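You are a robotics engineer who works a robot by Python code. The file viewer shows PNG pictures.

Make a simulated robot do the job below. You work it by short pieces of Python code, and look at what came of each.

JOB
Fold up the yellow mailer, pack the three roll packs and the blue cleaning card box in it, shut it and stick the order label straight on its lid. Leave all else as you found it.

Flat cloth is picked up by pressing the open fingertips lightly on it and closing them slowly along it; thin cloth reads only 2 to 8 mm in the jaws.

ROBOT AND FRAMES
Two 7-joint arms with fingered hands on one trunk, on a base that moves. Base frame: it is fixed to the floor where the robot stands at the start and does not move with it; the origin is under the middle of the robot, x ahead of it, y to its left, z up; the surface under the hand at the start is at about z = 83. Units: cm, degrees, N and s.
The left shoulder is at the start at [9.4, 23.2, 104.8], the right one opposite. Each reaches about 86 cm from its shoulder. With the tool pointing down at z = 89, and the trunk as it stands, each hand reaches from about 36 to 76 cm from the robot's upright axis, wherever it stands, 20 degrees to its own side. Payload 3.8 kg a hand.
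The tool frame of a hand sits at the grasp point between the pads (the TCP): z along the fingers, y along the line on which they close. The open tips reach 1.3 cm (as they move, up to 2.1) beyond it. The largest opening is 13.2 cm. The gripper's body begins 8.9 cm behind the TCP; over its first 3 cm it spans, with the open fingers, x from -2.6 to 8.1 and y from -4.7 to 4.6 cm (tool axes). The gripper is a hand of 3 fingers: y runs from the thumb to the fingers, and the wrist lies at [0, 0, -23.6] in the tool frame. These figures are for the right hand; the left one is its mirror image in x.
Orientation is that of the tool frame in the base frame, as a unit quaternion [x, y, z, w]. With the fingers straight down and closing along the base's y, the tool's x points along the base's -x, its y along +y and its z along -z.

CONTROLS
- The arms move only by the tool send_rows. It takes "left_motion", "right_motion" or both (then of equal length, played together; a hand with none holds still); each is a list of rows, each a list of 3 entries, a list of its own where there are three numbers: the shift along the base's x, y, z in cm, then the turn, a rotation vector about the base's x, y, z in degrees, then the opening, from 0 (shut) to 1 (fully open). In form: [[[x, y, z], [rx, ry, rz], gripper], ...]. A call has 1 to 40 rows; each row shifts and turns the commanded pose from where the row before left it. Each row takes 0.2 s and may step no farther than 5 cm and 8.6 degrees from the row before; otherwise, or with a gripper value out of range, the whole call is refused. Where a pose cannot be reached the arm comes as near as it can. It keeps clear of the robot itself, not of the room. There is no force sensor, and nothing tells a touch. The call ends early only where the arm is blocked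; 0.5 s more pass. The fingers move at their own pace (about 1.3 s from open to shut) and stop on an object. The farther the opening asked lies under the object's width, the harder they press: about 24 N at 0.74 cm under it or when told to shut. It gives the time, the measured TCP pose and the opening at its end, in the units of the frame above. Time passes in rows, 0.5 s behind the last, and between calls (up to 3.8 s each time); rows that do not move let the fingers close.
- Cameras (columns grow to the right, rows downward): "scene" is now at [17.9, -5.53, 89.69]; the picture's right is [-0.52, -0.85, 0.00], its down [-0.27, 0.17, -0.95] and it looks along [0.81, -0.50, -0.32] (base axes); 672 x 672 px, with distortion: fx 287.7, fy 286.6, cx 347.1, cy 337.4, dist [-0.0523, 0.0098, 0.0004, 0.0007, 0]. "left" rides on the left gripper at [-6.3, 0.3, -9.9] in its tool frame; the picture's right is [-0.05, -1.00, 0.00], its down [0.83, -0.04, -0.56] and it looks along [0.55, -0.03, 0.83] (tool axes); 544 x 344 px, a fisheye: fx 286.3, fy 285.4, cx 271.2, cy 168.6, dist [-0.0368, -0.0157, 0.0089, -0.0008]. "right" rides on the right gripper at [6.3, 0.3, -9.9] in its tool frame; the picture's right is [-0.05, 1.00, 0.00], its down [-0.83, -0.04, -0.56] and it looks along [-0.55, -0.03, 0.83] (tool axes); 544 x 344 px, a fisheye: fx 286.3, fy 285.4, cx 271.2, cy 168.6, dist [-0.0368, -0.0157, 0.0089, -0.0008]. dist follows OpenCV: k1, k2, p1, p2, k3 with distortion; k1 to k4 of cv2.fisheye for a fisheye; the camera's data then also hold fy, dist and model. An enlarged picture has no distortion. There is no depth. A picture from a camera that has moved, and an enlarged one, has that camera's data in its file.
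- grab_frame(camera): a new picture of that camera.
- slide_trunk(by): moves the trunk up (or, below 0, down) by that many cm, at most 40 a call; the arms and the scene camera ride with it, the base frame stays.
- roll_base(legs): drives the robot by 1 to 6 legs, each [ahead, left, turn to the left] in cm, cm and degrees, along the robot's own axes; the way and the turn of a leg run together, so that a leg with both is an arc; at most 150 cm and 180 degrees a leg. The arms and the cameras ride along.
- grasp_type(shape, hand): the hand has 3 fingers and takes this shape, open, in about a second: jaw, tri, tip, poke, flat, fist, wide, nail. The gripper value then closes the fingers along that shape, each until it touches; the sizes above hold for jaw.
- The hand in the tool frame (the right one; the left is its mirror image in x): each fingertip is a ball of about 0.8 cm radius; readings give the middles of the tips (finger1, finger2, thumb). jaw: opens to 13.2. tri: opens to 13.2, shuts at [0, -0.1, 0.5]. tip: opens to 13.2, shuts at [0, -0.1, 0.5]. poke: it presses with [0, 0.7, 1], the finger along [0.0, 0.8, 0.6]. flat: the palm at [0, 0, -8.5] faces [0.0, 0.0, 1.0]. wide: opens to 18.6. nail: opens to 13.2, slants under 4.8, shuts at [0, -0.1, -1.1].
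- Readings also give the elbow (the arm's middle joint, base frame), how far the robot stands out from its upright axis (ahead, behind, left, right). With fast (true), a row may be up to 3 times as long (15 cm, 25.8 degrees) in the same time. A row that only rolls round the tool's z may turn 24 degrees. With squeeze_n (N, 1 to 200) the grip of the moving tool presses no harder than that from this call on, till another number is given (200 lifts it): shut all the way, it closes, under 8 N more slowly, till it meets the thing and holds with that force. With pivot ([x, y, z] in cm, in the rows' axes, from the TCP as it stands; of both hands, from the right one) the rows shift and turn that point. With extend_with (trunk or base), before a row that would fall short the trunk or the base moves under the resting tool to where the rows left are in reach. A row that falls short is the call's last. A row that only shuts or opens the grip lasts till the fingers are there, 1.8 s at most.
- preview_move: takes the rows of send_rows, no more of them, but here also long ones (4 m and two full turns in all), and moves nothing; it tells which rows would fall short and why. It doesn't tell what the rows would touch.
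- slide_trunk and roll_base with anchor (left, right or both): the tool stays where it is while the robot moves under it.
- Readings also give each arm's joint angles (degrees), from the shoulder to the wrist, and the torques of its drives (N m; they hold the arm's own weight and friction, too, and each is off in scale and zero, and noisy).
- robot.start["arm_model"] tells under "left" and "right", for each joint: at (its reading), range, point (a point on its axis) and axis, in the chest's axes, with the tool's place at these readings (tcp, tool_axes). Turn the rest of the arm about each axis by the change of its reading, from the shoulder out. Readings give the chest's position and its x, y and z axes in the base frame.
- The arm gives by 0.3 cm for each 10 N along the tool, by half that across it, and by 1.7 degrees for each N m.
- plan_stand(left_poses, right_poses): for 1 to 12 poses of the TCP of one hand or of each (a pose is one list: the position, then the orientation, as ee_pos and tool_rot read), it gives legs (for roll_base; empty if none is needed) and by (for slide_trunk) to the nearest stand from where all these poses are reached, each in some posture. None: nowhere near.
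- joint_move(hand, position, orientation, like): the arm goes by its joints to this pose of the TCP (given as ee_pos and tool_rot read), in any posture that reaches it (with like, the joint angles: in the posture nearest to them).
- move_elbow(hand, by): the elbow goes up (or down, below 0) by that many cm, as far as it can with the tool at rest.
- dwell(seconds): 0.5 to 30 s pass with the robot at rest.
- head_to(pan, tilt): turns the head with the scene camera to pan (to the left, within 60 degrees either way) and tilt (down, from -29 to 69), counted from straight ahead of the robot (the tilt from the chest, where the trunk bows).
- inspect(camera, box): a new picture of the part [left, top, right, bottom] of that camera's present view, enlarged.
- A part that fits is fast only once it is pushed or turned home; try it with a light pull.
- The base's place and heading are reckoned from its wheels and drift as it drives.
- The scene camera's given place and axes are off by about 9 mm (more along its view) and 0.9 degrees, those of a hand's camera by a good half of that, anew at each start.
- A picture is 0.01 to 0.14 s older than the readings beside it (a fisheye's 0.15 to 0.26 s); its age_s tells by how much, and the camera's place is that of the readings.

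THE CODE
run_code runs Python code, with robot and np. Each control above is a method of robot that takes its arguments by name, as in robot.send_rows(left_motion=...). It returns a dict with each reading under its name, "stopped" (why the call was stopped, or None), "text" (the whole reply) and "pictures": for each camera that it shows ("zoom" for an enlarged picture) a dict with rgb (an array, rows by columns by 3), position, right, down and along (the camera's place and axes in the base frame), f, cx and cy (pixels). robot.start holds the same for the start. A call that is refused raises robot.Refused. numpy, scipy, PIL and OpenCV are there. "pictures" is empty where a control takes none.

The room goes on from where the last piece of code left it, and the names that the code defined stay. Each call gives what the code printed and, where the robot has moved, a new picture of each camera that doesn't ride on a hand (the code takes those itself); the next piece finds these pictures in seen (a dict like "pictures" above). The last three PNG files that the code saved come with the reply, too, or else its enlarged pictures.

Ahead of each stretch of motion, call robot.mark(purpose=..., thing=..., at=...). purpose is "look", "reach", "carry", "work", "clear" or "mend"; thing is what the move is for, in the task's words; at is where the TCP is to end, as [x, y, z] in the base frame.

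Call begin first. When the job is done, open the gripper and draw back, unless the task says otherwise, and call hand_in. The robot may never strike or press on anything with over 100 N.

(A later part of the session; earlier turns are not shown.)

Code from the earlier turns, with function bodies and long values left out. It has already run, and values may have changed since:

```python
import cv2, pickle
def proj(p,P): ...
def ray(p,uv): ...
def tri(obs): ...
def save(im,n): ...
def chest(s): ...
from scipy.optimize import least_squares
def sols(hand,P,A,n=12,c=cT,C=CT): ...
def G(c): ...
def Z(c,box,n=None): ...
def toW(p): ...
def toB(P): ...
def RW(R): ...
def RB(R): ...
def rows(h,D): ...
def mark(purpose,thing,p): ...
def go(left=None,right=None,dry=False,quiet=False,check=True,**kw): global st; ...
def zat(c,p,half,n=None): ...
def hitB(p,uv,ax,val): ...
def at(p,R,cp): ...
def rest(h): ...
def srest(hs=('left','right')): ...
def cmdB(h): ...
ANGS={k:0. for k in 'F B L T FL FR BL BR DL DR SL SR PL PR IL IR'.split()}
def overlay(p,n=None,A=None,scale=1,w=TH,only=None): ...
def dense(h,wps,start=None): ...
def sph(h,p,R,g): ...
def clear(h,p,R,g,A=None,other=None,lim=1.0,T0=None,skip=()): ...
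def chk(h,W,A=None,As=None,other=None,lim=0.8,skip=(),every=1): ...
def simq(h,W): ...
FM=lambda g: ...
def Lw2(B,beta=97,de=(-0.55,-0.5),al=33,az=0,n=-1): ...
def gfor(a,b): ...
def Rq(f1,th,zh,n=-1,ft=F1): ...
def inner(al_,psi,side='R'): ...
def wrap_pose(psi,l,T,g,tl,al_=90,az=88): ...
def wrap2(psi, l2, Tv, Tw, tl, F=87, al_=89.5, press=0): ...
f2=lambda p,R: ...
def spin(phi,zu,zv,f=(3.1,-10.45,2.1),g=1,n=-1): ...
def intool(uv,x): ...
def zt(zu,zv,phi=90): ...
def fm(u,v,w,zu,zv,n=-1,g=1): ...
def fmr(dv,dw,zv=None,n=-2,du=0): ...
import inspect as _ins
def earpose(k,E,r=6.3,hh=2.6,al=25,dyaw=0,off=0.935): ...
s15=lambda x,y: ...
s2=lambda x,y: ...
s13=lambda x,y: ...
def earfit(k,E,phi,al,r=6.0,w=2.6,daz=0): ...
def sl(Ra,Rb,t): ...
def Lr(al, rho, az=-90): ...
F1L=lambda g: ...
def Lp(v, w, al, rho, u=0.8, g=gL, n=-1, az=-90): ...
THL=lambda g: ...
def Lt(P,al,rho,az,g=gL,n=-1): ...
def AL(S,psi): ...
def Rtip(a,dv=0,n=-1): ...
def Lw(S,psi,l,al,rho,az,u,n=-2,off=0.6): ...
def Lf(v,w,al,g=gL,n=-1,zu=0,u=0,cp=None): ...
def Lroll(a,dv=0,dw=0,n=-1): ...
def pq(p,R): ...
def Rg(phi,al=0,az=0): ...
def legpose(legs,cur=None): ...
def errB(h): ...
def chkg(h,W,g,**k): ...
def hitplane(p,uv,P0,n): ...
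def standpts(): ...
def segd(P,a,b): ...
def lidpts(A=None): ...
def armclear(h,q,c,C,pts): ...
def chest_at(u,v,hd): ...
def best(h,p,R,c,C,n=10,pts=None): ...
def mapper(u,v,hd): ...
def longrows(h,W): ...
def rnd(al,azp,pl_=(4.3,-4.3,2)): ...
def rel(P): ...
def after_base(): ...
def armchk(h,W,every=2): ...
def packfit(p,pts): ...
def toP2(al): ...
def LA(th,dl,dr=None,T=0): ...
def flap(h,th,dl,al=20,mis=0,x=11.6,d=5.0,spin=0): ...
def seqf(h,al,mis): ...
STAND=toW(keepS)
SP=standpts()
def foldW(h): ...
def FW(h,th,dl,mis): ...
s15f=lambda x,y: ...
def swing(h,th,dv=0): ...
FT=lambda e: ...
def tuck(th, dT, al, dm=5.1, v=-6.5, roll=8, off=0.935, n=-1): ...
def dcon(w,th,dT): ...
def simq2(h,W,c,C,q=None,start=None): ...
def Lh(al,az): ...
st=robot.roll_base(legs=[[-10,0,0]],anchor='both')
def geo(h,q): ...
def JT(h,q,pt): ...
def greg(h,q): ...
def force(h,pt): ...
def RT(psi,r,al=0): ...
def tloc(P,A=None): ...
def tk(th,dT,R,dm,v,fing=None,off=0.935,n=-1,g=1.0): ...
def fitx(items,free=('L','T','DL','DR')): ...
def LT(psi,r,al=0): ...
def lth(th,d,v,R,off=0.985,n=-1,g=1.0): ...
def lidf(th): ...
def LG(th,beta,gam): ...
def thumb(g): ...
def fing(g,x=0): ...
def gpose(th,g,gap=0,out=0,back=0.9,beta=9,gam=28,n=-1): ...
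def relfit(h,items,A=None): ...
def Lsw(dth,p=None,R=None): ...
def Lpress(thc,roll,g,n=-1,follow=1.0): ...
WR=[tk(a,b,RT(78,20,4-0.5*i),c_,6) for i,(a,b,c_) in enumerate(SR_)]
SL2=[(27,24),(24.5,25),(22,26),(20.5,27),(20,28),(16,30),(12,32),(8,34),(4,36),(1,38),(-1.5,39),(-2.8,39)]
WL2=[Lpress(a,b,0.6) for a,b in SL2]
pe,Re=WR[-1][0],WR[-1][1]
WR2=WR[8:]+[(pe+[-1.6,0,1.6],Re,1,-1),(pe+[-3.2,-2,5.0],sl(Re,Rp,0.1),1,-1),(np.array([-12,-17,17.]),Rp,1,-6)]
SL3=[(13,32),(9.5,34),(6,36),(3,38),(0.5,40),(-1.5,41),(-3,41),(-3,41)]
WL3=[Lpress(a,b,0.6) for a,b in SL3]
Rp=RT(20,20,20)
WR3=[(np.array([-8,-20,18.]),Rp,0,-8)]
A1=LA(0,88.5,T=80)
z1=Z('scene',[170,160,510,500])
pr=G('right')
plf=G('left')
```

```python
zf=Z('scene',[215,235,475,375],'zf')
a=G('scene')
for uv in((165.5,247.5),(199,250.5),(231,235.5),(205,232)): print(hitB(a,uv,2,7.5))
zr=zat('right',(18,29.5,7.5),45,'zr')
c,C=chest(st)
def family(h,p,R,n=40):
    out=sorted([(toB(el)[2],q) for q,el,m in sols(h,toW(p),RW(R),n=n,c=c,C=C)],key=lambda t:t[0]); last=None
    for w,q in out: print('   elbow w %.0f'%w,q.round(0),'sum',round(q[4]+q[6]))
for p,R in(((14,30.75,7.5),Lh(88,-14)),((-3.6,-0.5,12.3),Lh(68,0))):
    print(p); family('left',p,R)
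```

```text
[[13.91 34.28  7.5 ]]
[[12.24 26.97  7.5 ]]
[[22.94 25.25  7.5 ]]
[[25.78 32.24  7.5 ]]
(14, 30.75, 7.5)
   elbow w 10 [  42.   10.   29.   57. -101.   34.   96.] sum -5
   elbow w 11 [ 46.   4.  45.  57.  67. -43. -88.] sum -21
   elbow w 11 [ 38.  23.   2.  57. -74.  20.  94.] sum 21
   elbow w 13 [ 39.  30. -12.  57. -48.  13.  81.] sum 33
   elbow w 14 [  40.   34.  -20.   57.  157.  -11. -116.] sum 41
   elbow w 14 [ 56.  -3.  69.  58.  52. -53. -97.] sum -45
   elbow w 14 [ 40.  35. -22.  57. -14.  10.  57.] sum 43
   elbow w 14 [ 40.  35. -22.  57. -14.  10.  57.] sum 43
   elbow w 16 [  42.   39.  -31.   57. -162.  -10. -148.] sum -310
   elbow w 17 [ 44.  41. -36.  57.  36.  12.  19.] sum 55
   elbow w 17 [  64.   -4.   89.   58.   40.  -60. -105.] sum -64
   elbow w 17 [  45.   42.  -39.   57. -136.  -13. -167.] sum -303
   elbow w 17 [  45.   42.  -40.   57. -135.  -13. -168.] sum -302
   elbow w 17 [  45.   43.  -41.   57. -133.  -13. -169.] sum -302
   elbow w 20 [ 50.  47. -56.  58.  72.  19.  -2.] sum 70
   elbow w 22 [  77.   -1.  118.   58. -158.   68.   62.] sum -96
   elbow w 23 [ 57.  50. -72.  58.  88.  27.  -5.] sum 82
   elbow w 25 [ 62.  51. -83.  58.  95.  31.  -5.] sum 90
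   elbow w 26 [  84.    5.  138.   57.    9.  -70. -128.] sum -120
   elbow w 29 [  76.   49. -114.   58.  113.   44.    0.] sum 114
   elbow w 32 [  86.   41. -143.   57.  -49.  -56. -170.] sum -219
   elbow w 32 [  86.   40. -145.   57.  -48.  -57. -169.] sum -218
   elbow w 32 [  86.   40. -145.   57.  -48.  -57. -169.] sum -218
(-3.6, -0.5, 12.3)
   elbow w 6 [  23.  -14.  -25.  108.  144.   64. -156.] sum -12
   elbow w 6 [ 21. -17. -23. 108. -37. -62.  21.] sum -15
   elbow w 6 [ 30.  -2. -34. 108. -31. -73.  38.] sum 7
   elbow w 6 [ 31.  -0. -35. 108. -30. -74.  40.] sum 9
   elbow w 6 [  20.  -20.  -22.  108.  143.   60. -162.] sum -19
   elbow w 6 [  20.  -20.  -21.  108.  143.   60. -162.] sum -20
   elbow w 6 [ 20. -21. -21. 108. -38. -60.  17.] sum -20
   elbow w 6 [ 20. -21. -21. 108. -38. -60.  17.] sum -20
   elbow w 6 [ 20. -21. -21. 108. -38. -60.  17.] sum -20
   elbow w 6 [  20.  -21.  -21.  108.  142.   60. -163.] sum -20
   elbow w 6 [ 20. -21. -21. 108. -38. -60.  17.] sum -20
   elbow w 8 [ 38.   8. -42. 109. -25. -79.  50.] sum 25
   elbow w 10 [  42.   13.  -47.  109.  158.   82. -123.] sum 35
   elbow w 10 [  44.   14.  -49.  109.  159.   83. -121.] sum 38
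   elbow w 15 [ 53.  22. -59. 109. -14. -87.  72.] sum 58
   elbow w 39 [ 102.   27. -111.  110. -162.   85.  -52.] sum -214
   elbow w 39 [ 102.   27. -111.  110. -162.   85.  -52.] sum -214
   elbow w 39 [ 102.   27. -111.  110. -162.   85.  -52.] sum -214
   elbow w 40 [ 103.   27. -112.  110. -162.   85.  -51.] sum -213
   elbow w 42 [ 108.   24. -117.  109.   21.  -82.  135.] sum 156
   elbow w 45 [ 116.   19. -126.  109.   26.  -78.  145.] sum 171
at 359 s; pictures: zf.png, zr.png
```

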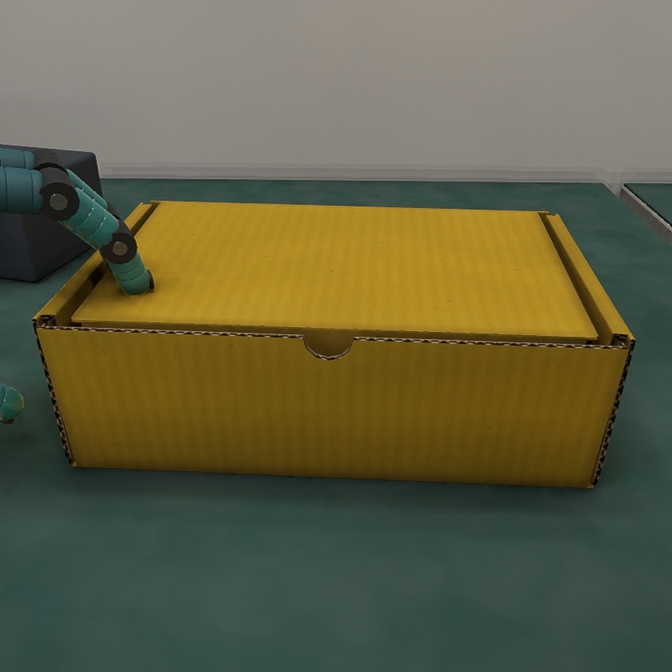

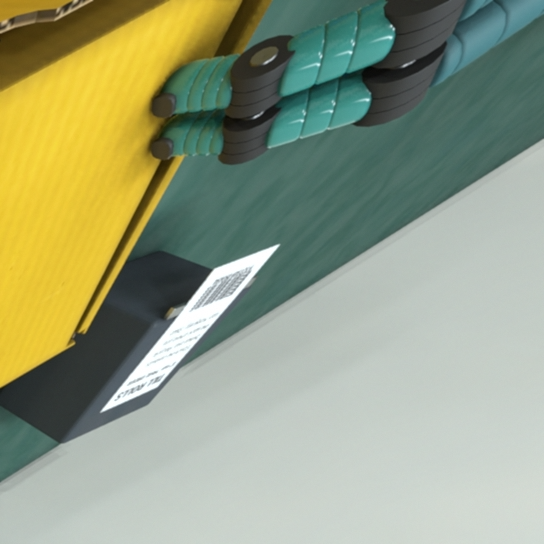

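```python
pl,Rl=cmdB('left')
hd=-13.5; dl=np.array([np.cos(np.radians(hd)),np.sin(np.radians(hd)),0]); ne=np.array([13.07,30.62,7.5])
Rk=Lh(87,hd); PIN=np.array([0,0,0.45])
pk=at(ne+dl*1.1,Rk,PIN); pre=pk-dl*6.5
Rpl=Lh(68,0); ppl=at((-3.6,-0.5,12.3),Rpl,PIN)
WA=[(pl+[0,1.5,3.0],Rl,0.6,-2),(np.array([0,22,10.5]),sl(Rl,Rk,0.35),0.45,-4),(pre,Rk,0.3,-7)]
WB=[(pk,Rk,0.3,-3),(pk+[0,0,2.5]-dl*1.5,Rk,0,-3),(np.array([5,22,14]),Lh(78,-25),0,-4),(np.array([-2.5,9,15.5]),Lh(70,-22),0,-4),(ppl+[0,0,2.5],Rpl,0,-4),(ppl,Rpl,0,-2)]
go(left=WA+WB,dry=True); armchk('left',WA+WB,2)
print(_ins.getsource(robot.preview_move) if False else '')
t=robot.preview_move(left_motion=rows('left',dense('left',WA+WB)))
print(t['text'][:1500]); print([k for k in t])
```

```text
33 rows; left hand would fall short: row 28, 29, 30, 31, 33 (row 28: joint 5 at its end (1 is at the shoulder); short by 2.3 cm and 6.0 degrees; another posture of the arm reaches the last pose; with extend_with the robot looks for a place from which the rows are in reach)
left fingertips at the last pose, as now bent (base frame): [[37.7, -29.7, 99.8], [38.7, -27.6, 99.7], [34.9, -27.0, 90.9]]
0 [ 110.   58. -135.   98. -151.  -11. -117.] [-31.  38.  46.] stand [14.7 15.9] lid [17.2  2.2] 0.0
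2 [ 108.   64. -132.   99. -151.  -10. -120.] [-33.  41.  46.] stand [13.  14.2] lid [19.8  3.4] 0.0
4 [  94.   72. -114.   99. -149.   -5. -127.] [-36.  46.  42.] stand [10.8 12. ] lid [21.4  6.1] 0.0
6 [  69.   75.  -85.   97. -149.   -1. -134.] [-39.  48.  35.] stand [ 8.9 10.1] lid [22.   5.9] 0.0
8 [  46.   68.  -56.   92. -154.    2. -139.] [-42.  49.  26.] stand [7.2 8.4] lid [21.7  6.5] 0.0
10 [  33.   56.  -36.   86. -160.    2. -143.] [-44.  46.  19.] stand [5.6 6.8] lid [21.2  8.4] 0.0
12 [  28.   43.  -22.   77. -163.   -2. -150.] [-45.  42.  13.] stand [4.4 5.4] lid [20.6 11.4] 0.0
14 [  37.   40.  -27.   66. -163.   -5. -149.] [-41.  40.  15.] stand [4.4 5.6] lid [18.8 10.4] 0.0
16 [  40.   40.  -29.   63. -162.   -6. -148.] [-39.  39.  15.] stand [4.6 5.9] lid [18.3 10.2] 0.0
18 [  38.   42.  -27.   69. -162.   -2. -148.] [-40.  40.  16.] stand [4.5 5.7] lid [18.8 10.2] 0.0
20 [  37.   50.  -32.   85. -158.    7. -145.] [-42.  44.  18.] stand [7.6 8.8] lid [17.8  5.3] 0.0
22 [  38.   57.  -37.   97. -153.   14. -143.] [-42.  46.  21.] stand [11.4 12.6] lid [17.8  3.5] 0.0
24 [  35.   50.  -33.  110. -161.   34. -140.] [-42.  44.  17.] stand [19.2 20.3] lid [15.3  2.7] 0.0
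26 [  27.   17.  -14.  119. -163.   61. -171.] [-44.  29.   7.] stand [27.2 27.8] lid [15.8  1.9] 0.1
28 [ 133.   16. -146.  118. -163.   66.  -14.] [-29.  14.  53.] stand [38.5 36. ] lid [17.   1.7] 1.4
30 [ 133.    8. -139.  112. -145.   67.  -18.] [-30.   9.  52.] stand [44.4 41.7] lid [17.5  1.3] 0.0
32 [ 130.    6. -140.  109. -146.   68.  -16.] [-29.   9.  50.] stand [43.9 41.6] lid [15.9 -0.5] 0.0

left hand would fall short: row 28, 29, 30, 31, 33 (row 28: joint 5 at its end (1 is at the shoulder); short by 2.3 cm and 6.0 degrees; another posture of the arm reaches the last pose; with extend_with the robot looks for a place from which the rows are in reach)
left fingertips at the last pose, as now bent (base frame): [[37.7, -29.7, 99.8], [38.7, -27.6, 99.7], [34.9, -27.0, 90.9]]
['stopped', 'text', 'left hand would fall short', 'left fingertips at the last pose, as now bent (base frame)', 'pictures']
at 359 s; pictures: scene
```

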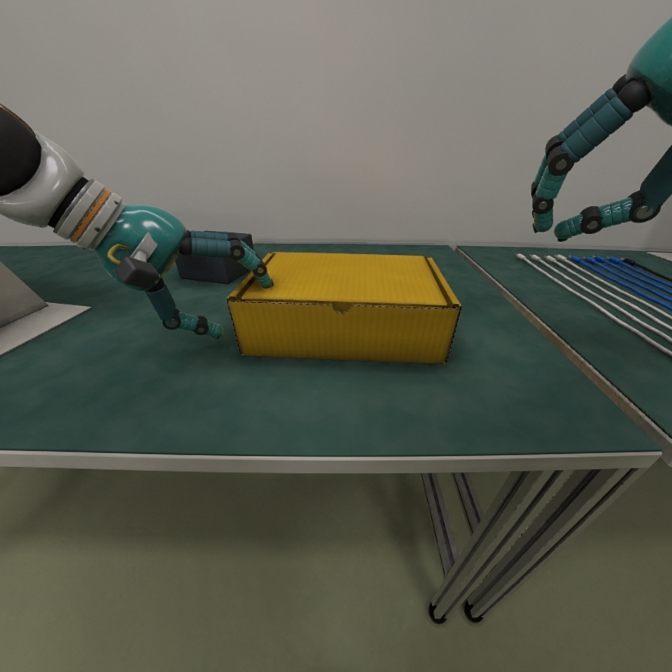

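```python
def tryB(mid):
    WB=[(pk,Rk,0.3,-3),(pk+[0,0,2.5]-dl*1.5,Rk,0,-3)]+[(np.array(p,float),Lh(al,az),0,-n) for p,al,az,n in mid]+[(ppl+[0,0,2.5],Rpl,0,-4),(ppl,Rpl,0,-2)]
    t=robot.preview_move(left_motion=rows('left',dense('left',WA+WB)))['text'].split('\n')[0]; print(mid,'->',t[:150])
    S=simq('left',WA+WB); print('    elbow w',[int(s[1][2]) for s in S[16:]],'err',round(max(s[2] for s in S),1))
tryB([((5,22,16),68,-10,4),((-2.5,9,16.5),62,-3,4)])
tryB([((6,24,17),62,-12,4),((-1,10,17),55,-5,4)])
tryB([((6,24,15),72,0,4),((-1,10,16),65,3,4)])
tryB([((6,24,15),75,-10,4),((-1,10,16),68,-3,4)])
tryB([((4,24,22),70,-10,4),((-3,10,20),62,0,4)])
```

```text
[((5, 22, 16), 68, -10, 4), ((-2.5, 9, 16.5), 62, -3, 4)] -> left hand would fall short: row 24, 25, 26, 27, 28, 29, 30, 31, 33 (row 24: joint 5 at its end (1 is at the shoulder); short by 0.3 cm and 0.0 degrees
    elbow w [15, 15, 15, 15, 15, 15, 16, 17, 26, 39, 39, 38, 39, 38, 38, 38, 38] err 0.9
[((6, 24, 17), 62, -12, 4), ((-1, 10, 17), 55, -5, 4)] -> every row is in reach
    elbow w [15, 15, 15, 16, 18, 20, 23, 22, 21, 20, 19, 25, 32, 37, 38, 38, 38] err 0.0
[((6, 24, 15), 72, 0, 4), ((-1, 10, 16), 65, 3, 4)] -> left hand would fall short: row 22, 23, 24, 25, 26, 27, 28, 29, 30, 31 (row 22: joint 5, 7 at its end (1 is at the shoulder); short by 0.9 cm and 2.0 
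    elbow w [15, 15, 15, 13, 10, 8, 8, 29, 51, 52, 53, 52, 52, 51, 50, 49, 48] err 2.7
[((6, 24, 15), 75, -10, 4), ((-1, 10, 16), 68, -3, 4)] -> left hand would fall short: row 24, 25, 26, 27, 28, 29, 30, 31 (row 24: joint 5, 7 at its end (1 is at the shoulder); short by 1.1 cm and 1.0 degrees;
    elbow w [15, 15, 15, 14, 14, 13, 13, 7, 7, 52, 53, 52, 52, 51, 51, 50, 48] err 2.5
[((4, 24, 22), 70, -10, 4), ((-3, 10, 20), 62, 0, 4)] -> every row is in reach
    elbow w [15, 15, 15, 15, 16, 18, 20, 18, 24, 29, 28, 33, 36, 38, 38, 38, 38] err 0.0
at 359 s; pictures: scene
```

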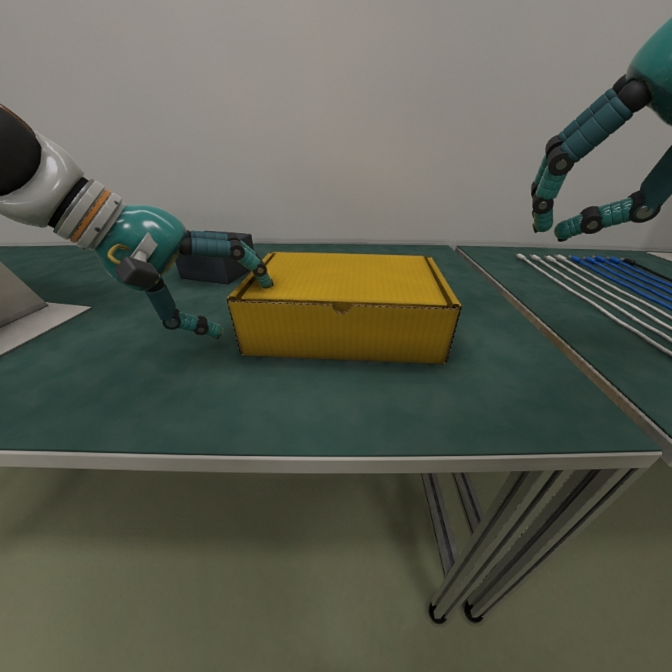

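```python
ANGS.update(L=180-ANGS['B']+1.0,T=80,DL=89,DR=89); LP=lidpts()
print(hitB(a,(91,305.5),2,0.2),hitB(a,(0,355),2,0.2))
im=cv2.resize(a['rgb'],None,fx=2,fy=2)
for x,y in proj(a,SP):
    if 0<=x<672 and 0<=y<672: cv2.circle(im,(int(x*2),int(y*2)),2,(255,0,0),-1)
save(im[300:900,0:700],'sp')
print(toB(np.array(STAND)) if not isinstance(STAND,dict) else STAND)
chk('left',WA+[(pk,Rk,0.3,-3)],lim=2.0)
S,n=sph('left',pk,Rk,0.3); d=np.linalg.norm(toW(S[:,:3])[:,None]-SP[None],axis=2)-S[:,3:4]; i,j=np.unravel_index(d.argmin(),d.shape); print(n[i],S[i],toB(SP[j]),d.min())
```

```text
[[ 4.08 44.67  0.2 ]] [[-10.38  45.87   0.2 ]]
[[-15.75  47.08   0.  ]
 [-10.76  89.03   0.  ]
 [  3.77  86.95  26.52]
 [ -1.22  45.    26.44]
 [  2.75  44.43   0.  ]]
left 0 [-4.4 14.6  6.9] {'L': ('f1tip', 0.77), 'FL': ('f2tip', 1.73), 'DL': ('f2tip', 1.15), 'SL': ('f2tip', 1.15), 'PL': ('f2tip', 0.69), 'IL': ('f2tip', 0.76)}
left 1 [-4.4 15.4  8.4] {'PL': ('f1tip', 1.97)}
left 12 [ 7.4 32.   7.5] {'table': ('thm', 1.41)}
left 13 [ 9.5 31.5  7.5] {'table': ('thm', 1.41)}
left 14 [11.6 31.   7.5] {'table': ('thm', 1.41), 'label': ('thtip', 1.8)}
left 15 [13.7 30.5  7.5] {'table': ('thm', 1.41), 'printer': ('thtip', 0.68), 'label': ('thtip', 1.77)}
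wrist [-9.21 35.97  8.76  4.3 ] [-9.94 46.25 10.58] 6.162118519202651
at 359 s; pictures: sp.png
```

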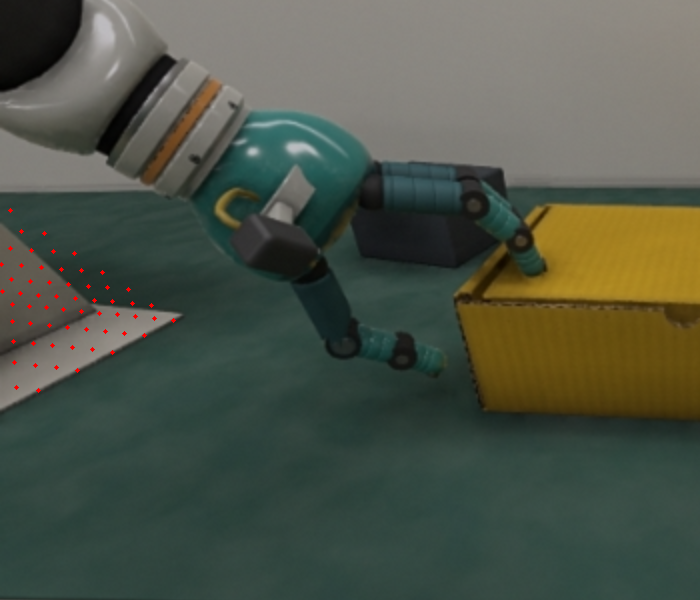

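```python
WA=[(pl+[0,1.5,3.0],Rl,0.6,-2),(np.array([0,22,10.5]),sl(Rl,Rk,0.35),0.42,-4),(pre+[0,0,0.2],Rk,0.23,-8)]
mark('reach','order label',WA[-1][0])
go(left=WA)
plf=G('left'); save(cv2.resize(plf['rgb'],None,fx=2,fy=2,interpolation=cv2.INTER_CUBIC),'l')
zf=Z('scene',[215,235,475,375],'zf')
zs=zat('scene',(17,30,7.5),50,'zs')
srest(['left'])
```

```text
left tcp [ 7.33 32.3   7.9 ] err [-0.06  0.32  0.18] rot err [-0.15  0.15 -0.11] w 3.17 
  tips [[7.63, 31.0, 10.09], [8.26, 33.28, 10.16], [7.49, 32.21, 5.6]] 
  q [28.2, 43.7, -22.5, 78.0, -164.9, -1.9, -146.9] elbow [-44.85  42.3   13.47] 
  tau [11.92, 7.27, 5.41, 5.88, -0.27, -0.72, -0.08]
right tcp [ -8.02 -19.93  17.75] err [-0.02  0.07 -0.25] rot err [ 0.15 -0.07 -0.06] w 0.0 
  tips [[-9.0, -19.42, 17.13], [-6.79, -20.24, 17.92], [-7.96, -20.16, 17.4]] 
  q [94.6, 81.1, -86.9, 120.8, 81.4, -47.9, -4.2] elbow [-34.8  -51.52  44.13] 
  tau [10.7, 3.58, 6.07, -1.49, -0.19, 0.49, -0.16]
left rest [ 6.97 32.4   7.49] err [-0.42  0.41 -0.24] rot [-0.44  0.19 -0.14] tips [[7.27, 31.11, 9.69], [7.9, 33.39, 9.75], [7.12, 32.3, 5.19]]
at 362 s; pictures: scene, l.png, zf.png, zs.png
```

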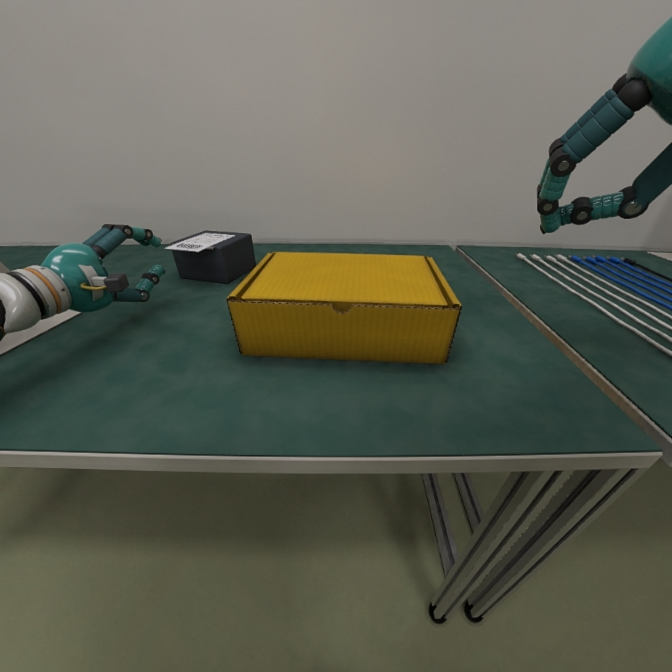

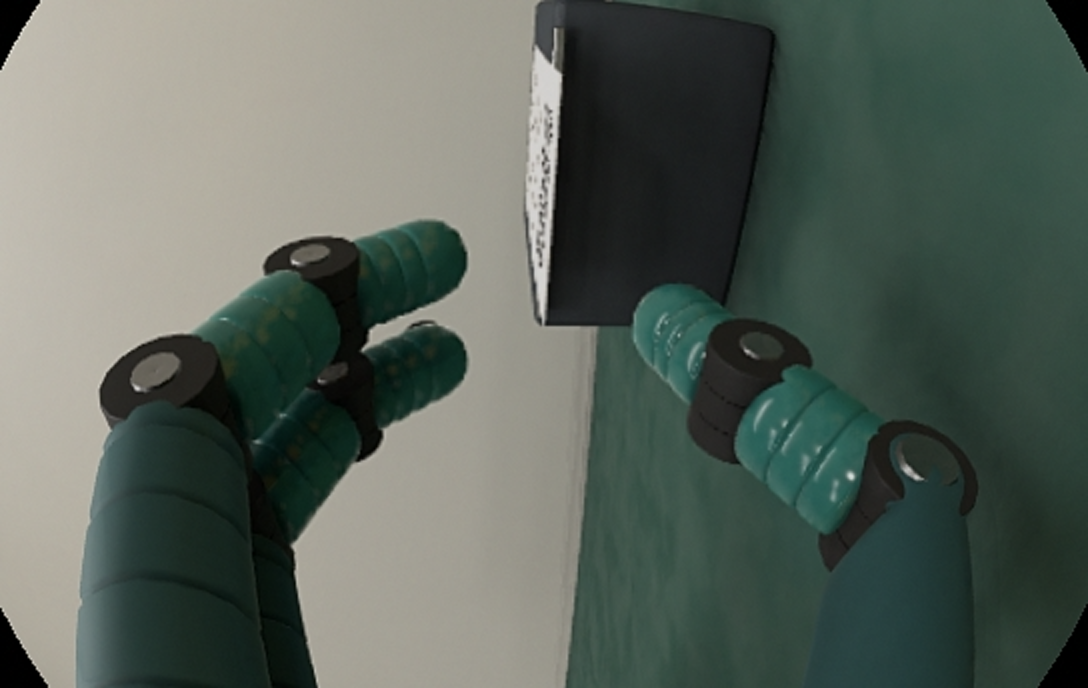

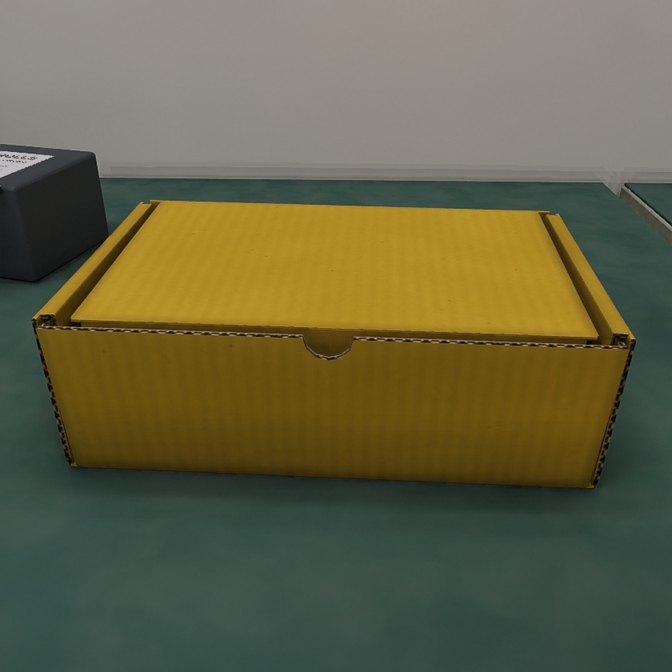

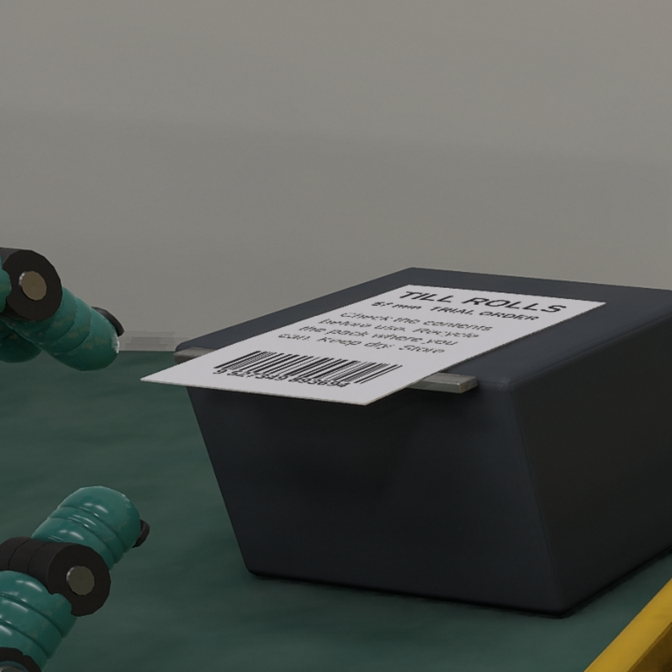

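```python
zl=Z('left',[195,10,355,170],'zl')
zr=zat('right',(16,30,7.5),45,'zr')
for uv in((141,380),(364,404),(606,302),(404,285)): print(hitB(zs,uv,2,7.5))
```

```text
[[13.3  34.08  7.5 ]]
[[11.61 26.82  7.5 ]]
[[23.17 24.38  7.5 ]]
[[24.75 31.86  7.5 ]]
at 362 s; pictures: zl.png, zr.png
```

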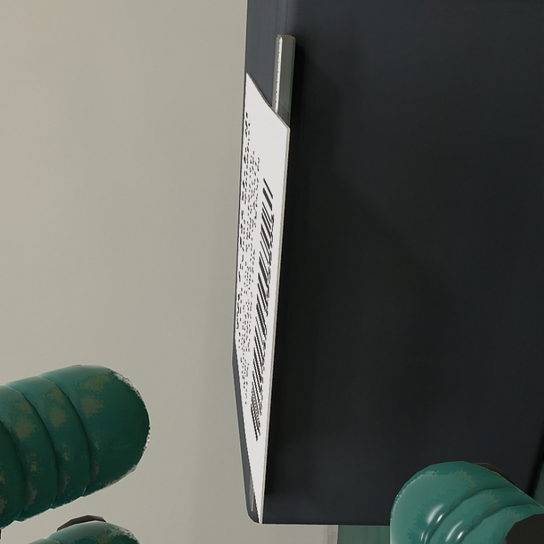

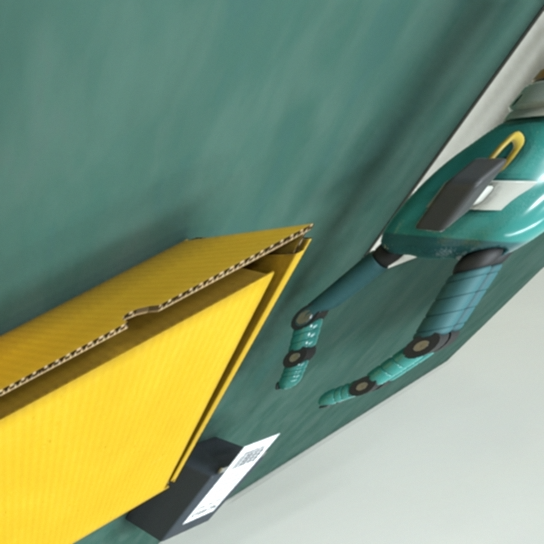

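```python
def labpts(x):
    u,v,w,h,Wd,Ln=x; d=np.array([np.cos(np.radians(h)),np.sin(np.radians(h)),0]); s=np.array([-d[1],d[0],0]); n0=np.array([u,v,w])
    return [n0+s*Wd/2,n0-s*Wd/2,n0-s*Wd/2+d*Ln,n0+s*Wd/2+d*Ln]
def labfit(obs,fixed={},x0=[12.5,30.5,7.5,-12.5,7.6,11.7]):
    def f(x):
        Pn=labpts(x); r=[]
        for p,i,uv in obs:
            P=toW(Pn[i]); o,D=ray(p,uv); d=P-o; r+=list(d-D[0]*(d@D[0]))
        return np.r_[r,[(x[k]-v)*10 for k,v in fixed.items()]]
    s=least_squares(f,x0); print(s.x.round(2),'res',np.linalg.norm(s.fun[:3*len(obs)].reshape(-1,3),axis=1).round(2)); return s.x
oS=[(zs,0,(141,380)),(zs,1,(364,404)),(zs,2,(606,302)),(zs,3,(404,285))]
oLc=[(zl,0,(261,523)),(zl,1,(290,127)),(zl,2,(246,72))]
oR=[(zr,0,(280,433)),(zr,1,(243,448)),(zr,2,(182,523)),(zr,3,(214,511))]
xs=labfit(oS,{2:7.45}); labfit(oS+oLc); labfit(oS+oLc+oR); labfit(oS+oR)
xl=labfit(oLc,{3:xs[3],4:7.6,5:11.8}); labfit(oLc,{3:xs[3],4:7.5,5:11.8})
P,R=rest('left'); print('rest',toB(P),'cmd',cmdB('left')[0])
for nm,uv,t in(('thumb',(108,520),2),('f1',(88,339),0)):
    X=P+R@np.array(st['left_fingertips'][t]); o,D=ray(zs,uv); d=X-o; print(nm,toB(X),'scene-seen minus rest',-RB(np.eye(3))@(d-D[0]*(d@D[0])))
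```

```text
[ 12.69  30.6    7.45 -12.07   7.54  11.64] res [0.07 0.07 0.05 0.06]
[ 13.13  30.93   7.31 -12.85   7.78  11.64] res [0.14 0.04 0.08 0.06 0.14 0.11 0.15]
[ 13.19  30.96   7.39 -13.21   7.8   11.44] res [0.17 0.09 0.07 0.04 0.21 0.19 0.08 0.09 0.12 0.18 0.3 ]
[ 13.11  30.86   7.46 -13.1    7.7   11.4 ] res [0.17 0.15 0.07 0.04 0.07 0.11 0.14 0.28]
[ 12.4   30.83   7.34 -12.07   7.6   11.8 ] res [0.08 0.11 0.16]
[ 12.21  30.81   7.35 -12.07   7.5   11.8 ] res [0.07 0.1  0.15]
rest [ 6.97 32.4   7.49] cmd [ 7.38 31.99  7.72]
thumb [ 7.12 32.3   5.19] scene-seen minus rest [ 0.27 -0.17  0.38]
f1 [ 7.27 31.11  9.69] scene-seen minus rest [ 0.22 -0.1   0.54]
at 362 s; pictures: none, as the robot has not moved
```

```python
hd=-12.5; dl=np.array([np.cos(np.radians(hd)),np.sin(np.radians(hd)),0])
bar=hitB(zs,(462,380),2,7.35)[0]; print('bar from edge',(bar-labpts(xs)[1])@dl)
ne=np.array([12.86,30.44,7.52]); Rk=Lh(88,hd); pk=at(ne+dl*1.0,Rk,PIN); print(pk)
mark('reach','order label',pk)
go(left=[(pk-dl*2.5,Rk,0.23,-2),(pk,Rk,0.23,-3)])
plf=G('left'); save(cv2.resize(plf['rgb'],None,fx=2,fy=2,interpolation=cv2.INTER_CUBIC),'l')
zs2=zat('scene',(14,30,7.5),40,'zs')
zr2=zat('right',(14,30,7.5),30,'zr')
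srest(['left'])
```

```text
bar from edge 2.9496497318057666
[13.4  30.32  7.54]
left tcp [13.41 30.32  7.4 ] err [ 0.01 -0.01 -0.14] rot err [-0.09  0.23 -0.32] w 3.1 
  tips [[13.7, 29.02, 9.6], [14.29, 31.31, 9.67], [13.75, 30.26, 4.93]] 
  q [39.6, 37.1, -26.4, 60.9, -164.7, -6.9, -149.0] elbow [-38.78  37.99  14.17] 
  tau [16.0, 7.58, 4.25, 5.25, -0.05, -0.89, 0.02]
right tcp [ -8.03 -19.93  17.72] err [-0.03  0.07 -0.28] rot err [ 0.14  0.04 -0.04] w 0.0 
  tips [[-9.01, -19.42, 17.1], [-6.8, -20.24, 17.89], [-7.98, -20.15, 17.37]] 
  q [94.6, 81.1, -86.9, 120.8, 81.4, -47.9, -4.2] elbow [-34.8  -51.52  44.13] 
  tau [10.72, 4.27, 6.2, -1.3, -0.14, 0.46, -0.16]
left rest [13.01 30.53  7.04] err [-0.39  0.21 -0.49] rot [-0.22  0.23 -0.25] tips [[13.29, 29.24, 9.25], [13.89, 31.53, 9.31], [13.35, 30.47, 4.58]]
at 364 s; pictures: scene, l.png, zs.png, zr.png
```

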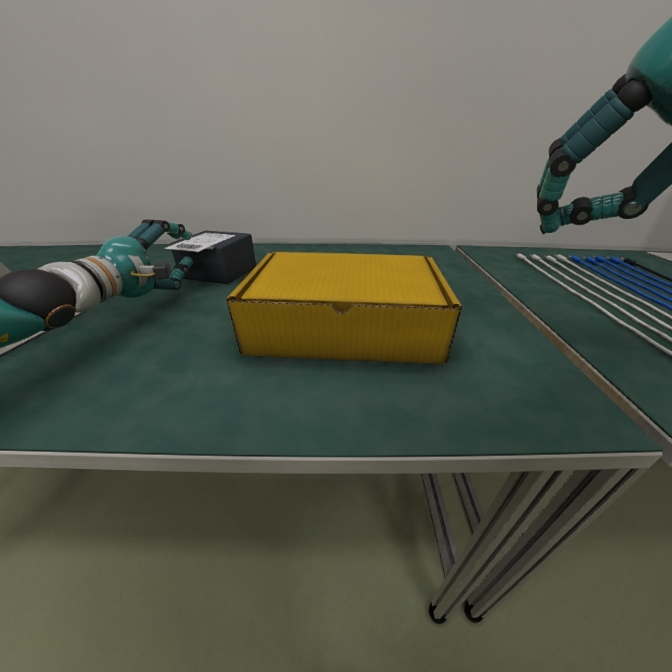

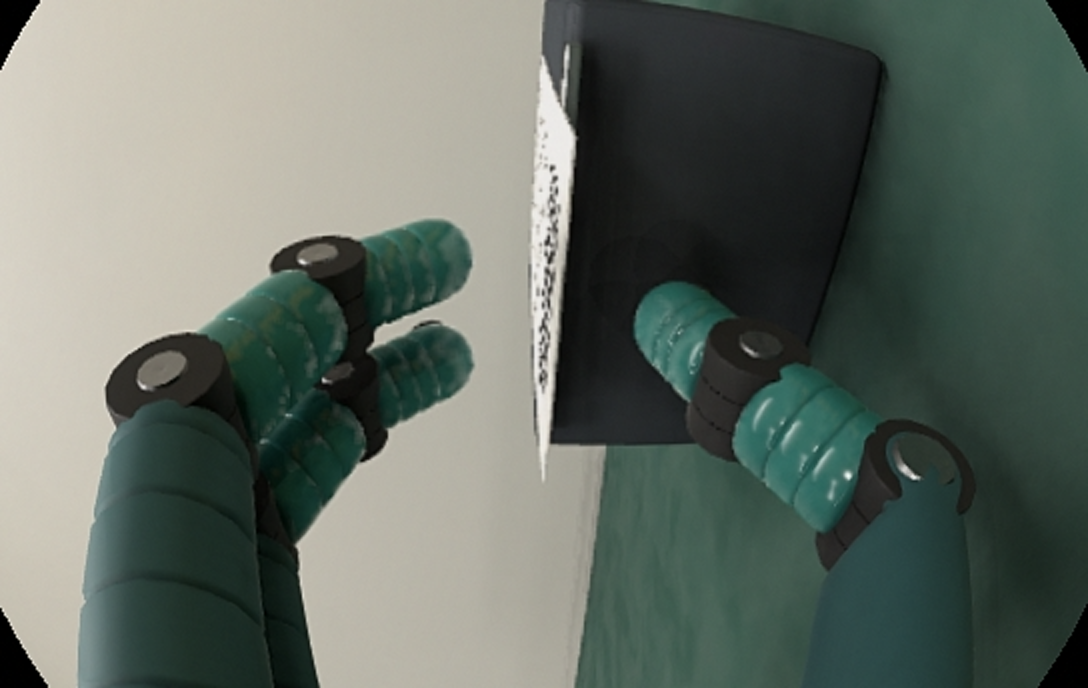

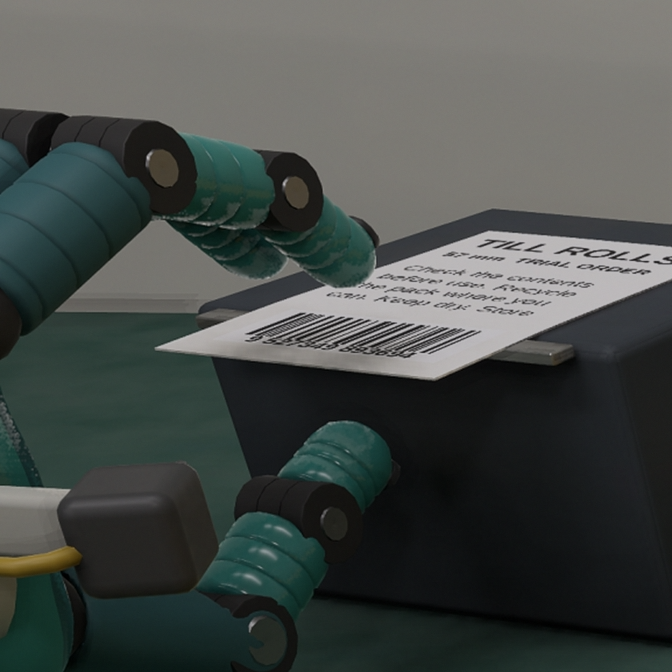

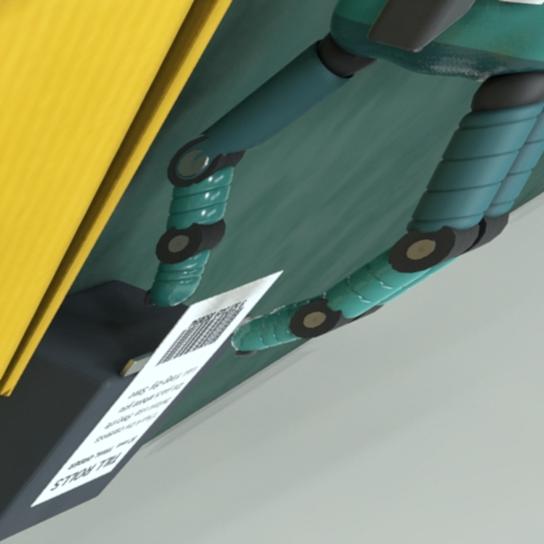

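```python
zl=Z('left',[160,20,390,250],'zl')
x=labfit([(plf,0,s2(543,481)),(plf,1,s2(577,137)),(plf,2,s2(543,55))],{4:7.6,5:11.7})
x2=labfit([(plf,0,s2(543,481)),(plf,1,s2(577,137)),(plf,2,s2(543,55))],{3:-12.5,4:7.6,5:11.7})
P,R=rest('left')
for xx in(x,x2): print('near edge centre in tool',R.T@(toW(xx[:3])-P))
print('tips by scene+right',toB(tri([(zs2,(355,455)),(zr2,(170,286))])) ,'label corners',toB(tri([(zs2,(155,347)),(zr2,(283,270))])),toB(tri([(zs2,(436,380)),(zr2,(190,305))])))
```

```text
[ 12.58  30.64   7.17 -13.47   7.6   11.7 ] res [0.01 0.05 0.03]
[ 12.49  30.55   7.18 -12.5    7.6   11.7 ] res [0.03 0.12 0.09]
near edge centre in tool [ 0.02  0.11 -0.45]
near edge centre in tool [-0.09  0.12 -0.51]
Traceback (most recent call last):
  File "code284", line 7, in <module>
    print('tips by scene+right',toB(tri([(zs2,(355,455)),(zr2,(170,286))])) ,'label corners',toB(tri([(zs2,(155,347)),(zr2,(283,270))])),toB(tri([(zs2,(436,380)),(zr2,(190,305))])))
                                ~~~^^^^^^^^^^^^^^^^^^^^^^^^^^^^^^^^^^^^^^^^
  File "code15", line 13, in toB
    def toB(P): return (np.asarray(P,float)-BOX['o'])@Rz(BOX['a'])
                        ~~~~~~~~~~^^^^^^^^^
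ValueError: setting an array element with a sequence. The requested array has an inhomogeneous shape after 1 dimensions. The detected shape was (2,) + inhomogeneous part.
at 364 s; pictures: zl.png
```

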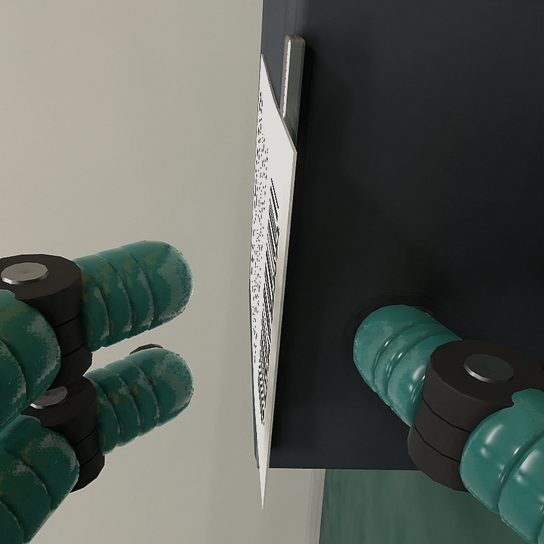

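```python
pk2=pk+dl*0.2+[0,0,0.15]
mark('reach','order label',pk2)
go(left=[(pk2,Rk,0.1,-1),(None,None,0,-1)],squeeze_n=10,quiet=True); print(st['left_grip_width'],st['left_fingertips'])
p_=pk2+[0,0,2.5]-dl*1.0
mark('carry','order label',p_)
go(left=[(pk2+[0,0,0.6]-dl*0.2,Rk,0,-1),(p_,Rk,0,-2)])
plf=G('left'); save(cv2.resize(plf['rgb'],None,fx=2,fy=2,interpolation=cv2.INTER_CUBIC),'l')
zs2=zat('scene',(16,30,9),48,'zs')
zr2=zat('right',(16,30,9),35,'zr')
```

```text
0.0 [[-1.19, 0.92, 0.66], [1.17, 0.85, 0.66], [-0.01, -0.77, 0.46]]
left tcp [12.55 30.55 10.12] err [-0.07  0.05 -0.07] rot err [ 0.1   0.2  -0.14] w 0.0 
  tips [[12.84, 29.24, 10.88], [13.41, 31.66, 10.98], [12.9, 30.42, 9.61]] 
  q [38.0, 40.1, -25.2, 68.4, -163.8, -1.7, -148.3] elbow [-39.93  39.61  14.68] 
  tau [14.31, 7.91, 5.23, 5.67, -0.08, -0.75, 0.02]
right tcp [ -8.03 -19.94  17.72] err [-0.03  0.06 -0.28] rot err [ 0.14  0.04 -0.04] w 0.0 
  tips [[-9.02, -19.43, 17.1], [-6.81, -20.25, 17.89], [-7.98, -20.17, 17.37]] 
  q [94.6, 81.1, -86.9, 120.8, 81.4, -47.8, -4.2] elbow [-34.8  -51.52  44.13] 
  tau [10.65, 3.63, 5.64, -1.25, -0.26, 0.35, -0.14]
at 366 s; pictures: scene, l.png, zs.png, zr.png
```

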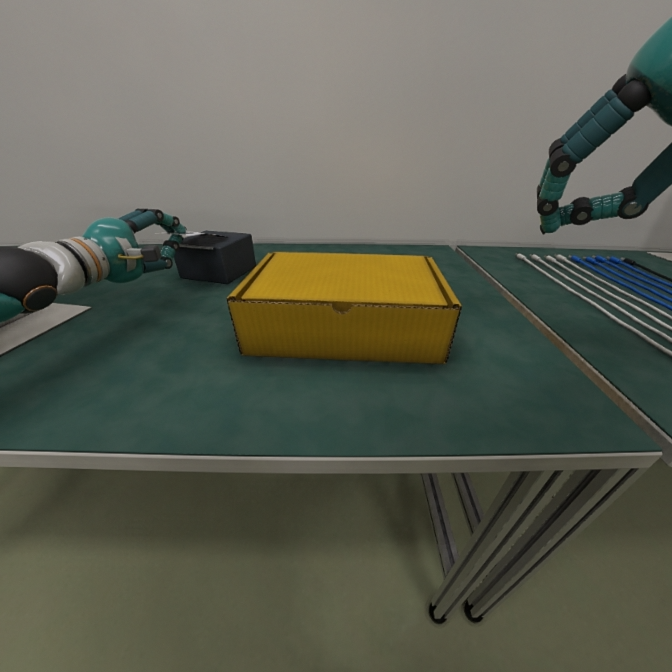

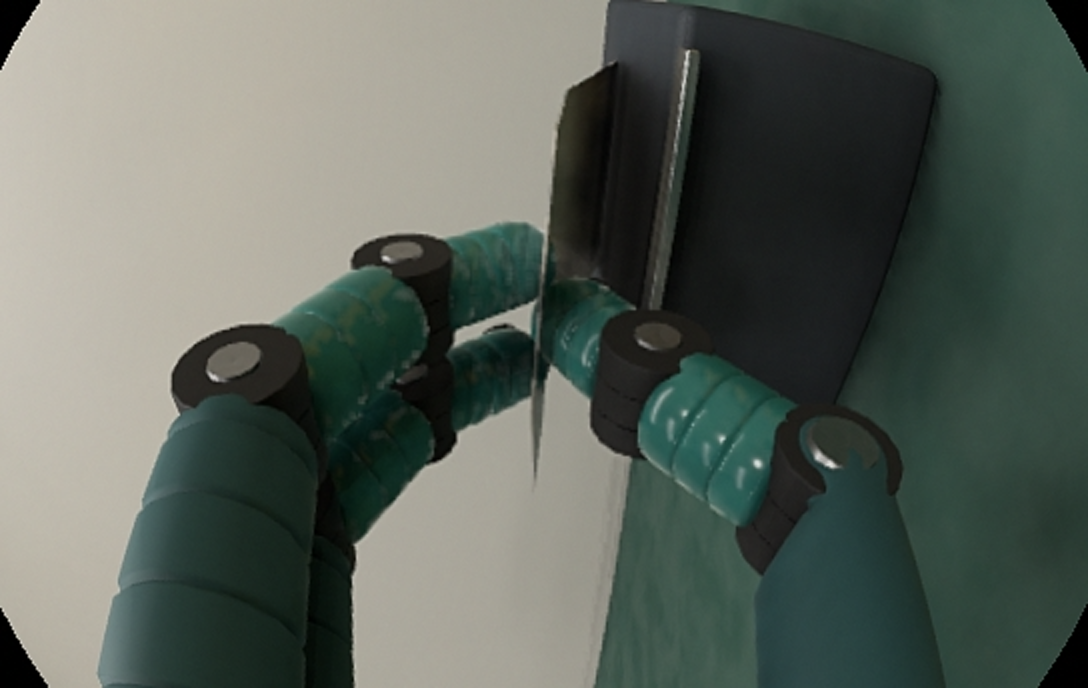

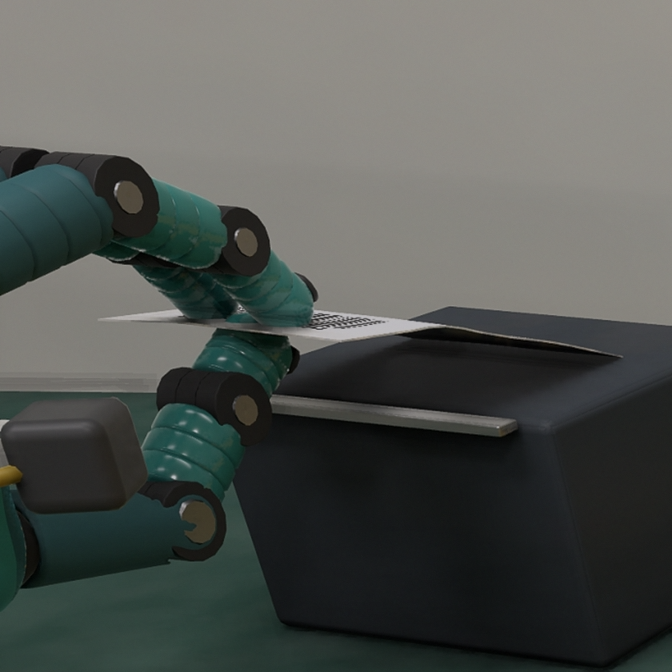

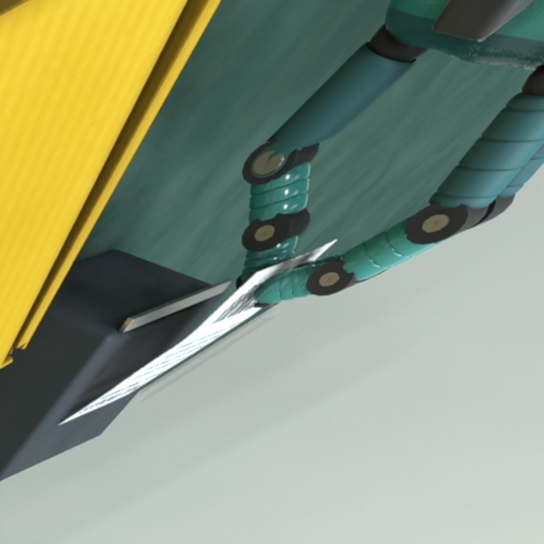

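```python
Rhov=Lh(68,0.5); phov=at((-3.2,-0.4,17.0),Rhov,PIN)
WC=[(np.array([10,29,14.5]),Lh(82,-12.5),0,-2),(np.array([4,23,20.5]),Lh(68,-11),0,-3),(np.array([-2.5,10,20]),Lh(61,-2),0,-5),(phov,Rhov,0,-5)]
Wend=[(at((-3.4,-0.4,12.3),Rhov,PIN),Rhov,0,-3)]
go(left=WC+Wend,dry=True); armchk('left',WC+Wend,2)
chk('left',WC+Wend,other=(*cmdB('right'),0),lim=3)
```

```text
18 rows; every row is in reach
0 [  36.   43.  -24.   78. -162.    8. -148.] [-41.  41.  16.] stand [6.2 7.4] lid [17.2 11.6] 0.0
2 [  36.   49.  -24.   96. -158.   29. -144.] [-42.  44.  18.] stand [11.3 10.7] lid [18.2 12.4] 0.0
4 [  41.   53.  -25.  110. -153.   52. -141.] [-40.  45.  20.] stand [18.4 15.3] lid [21.3 11.3] 0.0
6 [  44.   46.  -28.  117. -161.   68. -134.] [-38.  41.  19.] stand [22.1 21.5] lid [20.2  7.3] 0.0
8 [  59.   50.  -48.  121. -163.   79. -113.] [-33.  41.  25.] stand [21.9 27.8] lid [20.8  5.5] 0.0
10 [  74.   48.  -68.  121. -163.   85.  -95.] [-29.  38.  30.] stand [21.6 33.1] lid [21.   5.5] 0.0
12 [  90.   42.  -87.  118. -163.   86.  -76.] [-26.  33.  36.] stand [23.2 37.3] lid [19.8  4.3] 0.0
14 [  96.   33.  -95.  114. -163.   90.  -67.] [-24.  27.  37.] stand [25.3 41.7] lid [18.7  3. ] 0.0
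16 [  99.   30. -104.  111. -163.   88.  -59.] [-24.  25.  38.] stand [26.5 41.6] lid [16.6  0.1] 0.0
left 0 [11.3 29.7 12.3] {'label': ('thd', 2.64)}
left 16 [-3.8 -0.4 14. ] {'F': ('thm', 2.46)}
left 17 [-3.8 -0.4 12.5] {'F': ('thm', 0.95), 'L': ('thm', 1.61), 'T': ('thm', 1.67)}
at 366 s; pictures: scene
```

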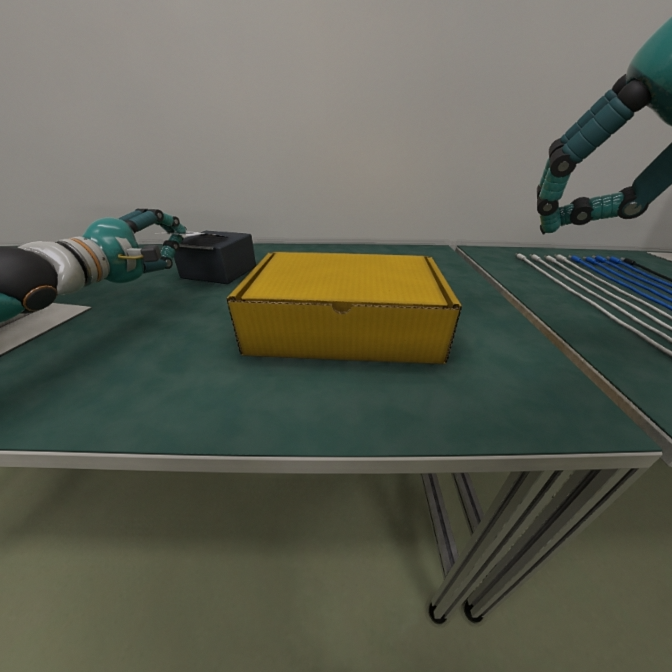

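```python
X=tri([(zs2,(622,357)),(zr2,(59,425))]); print(toB(X[0]),X[1], hitB(zs2,(622,357),2,7.45))
X=tri([(zs2,(99,320)),(zr2,(337,239))]); print(toB(X[0]),X[1])
zf=Z('scene',[215,235,475,375],'zf'); zr3=zat('right',(1,0,8),150,'zr')
```

```text
[21.9  24.9   7.46] [0.12, 0.12] [[21.48 24.66  7.45]]
[12.87 34.76 10.37] [0.08, 0.08]
at 366 s; pictures: zf.png, zr.png
```

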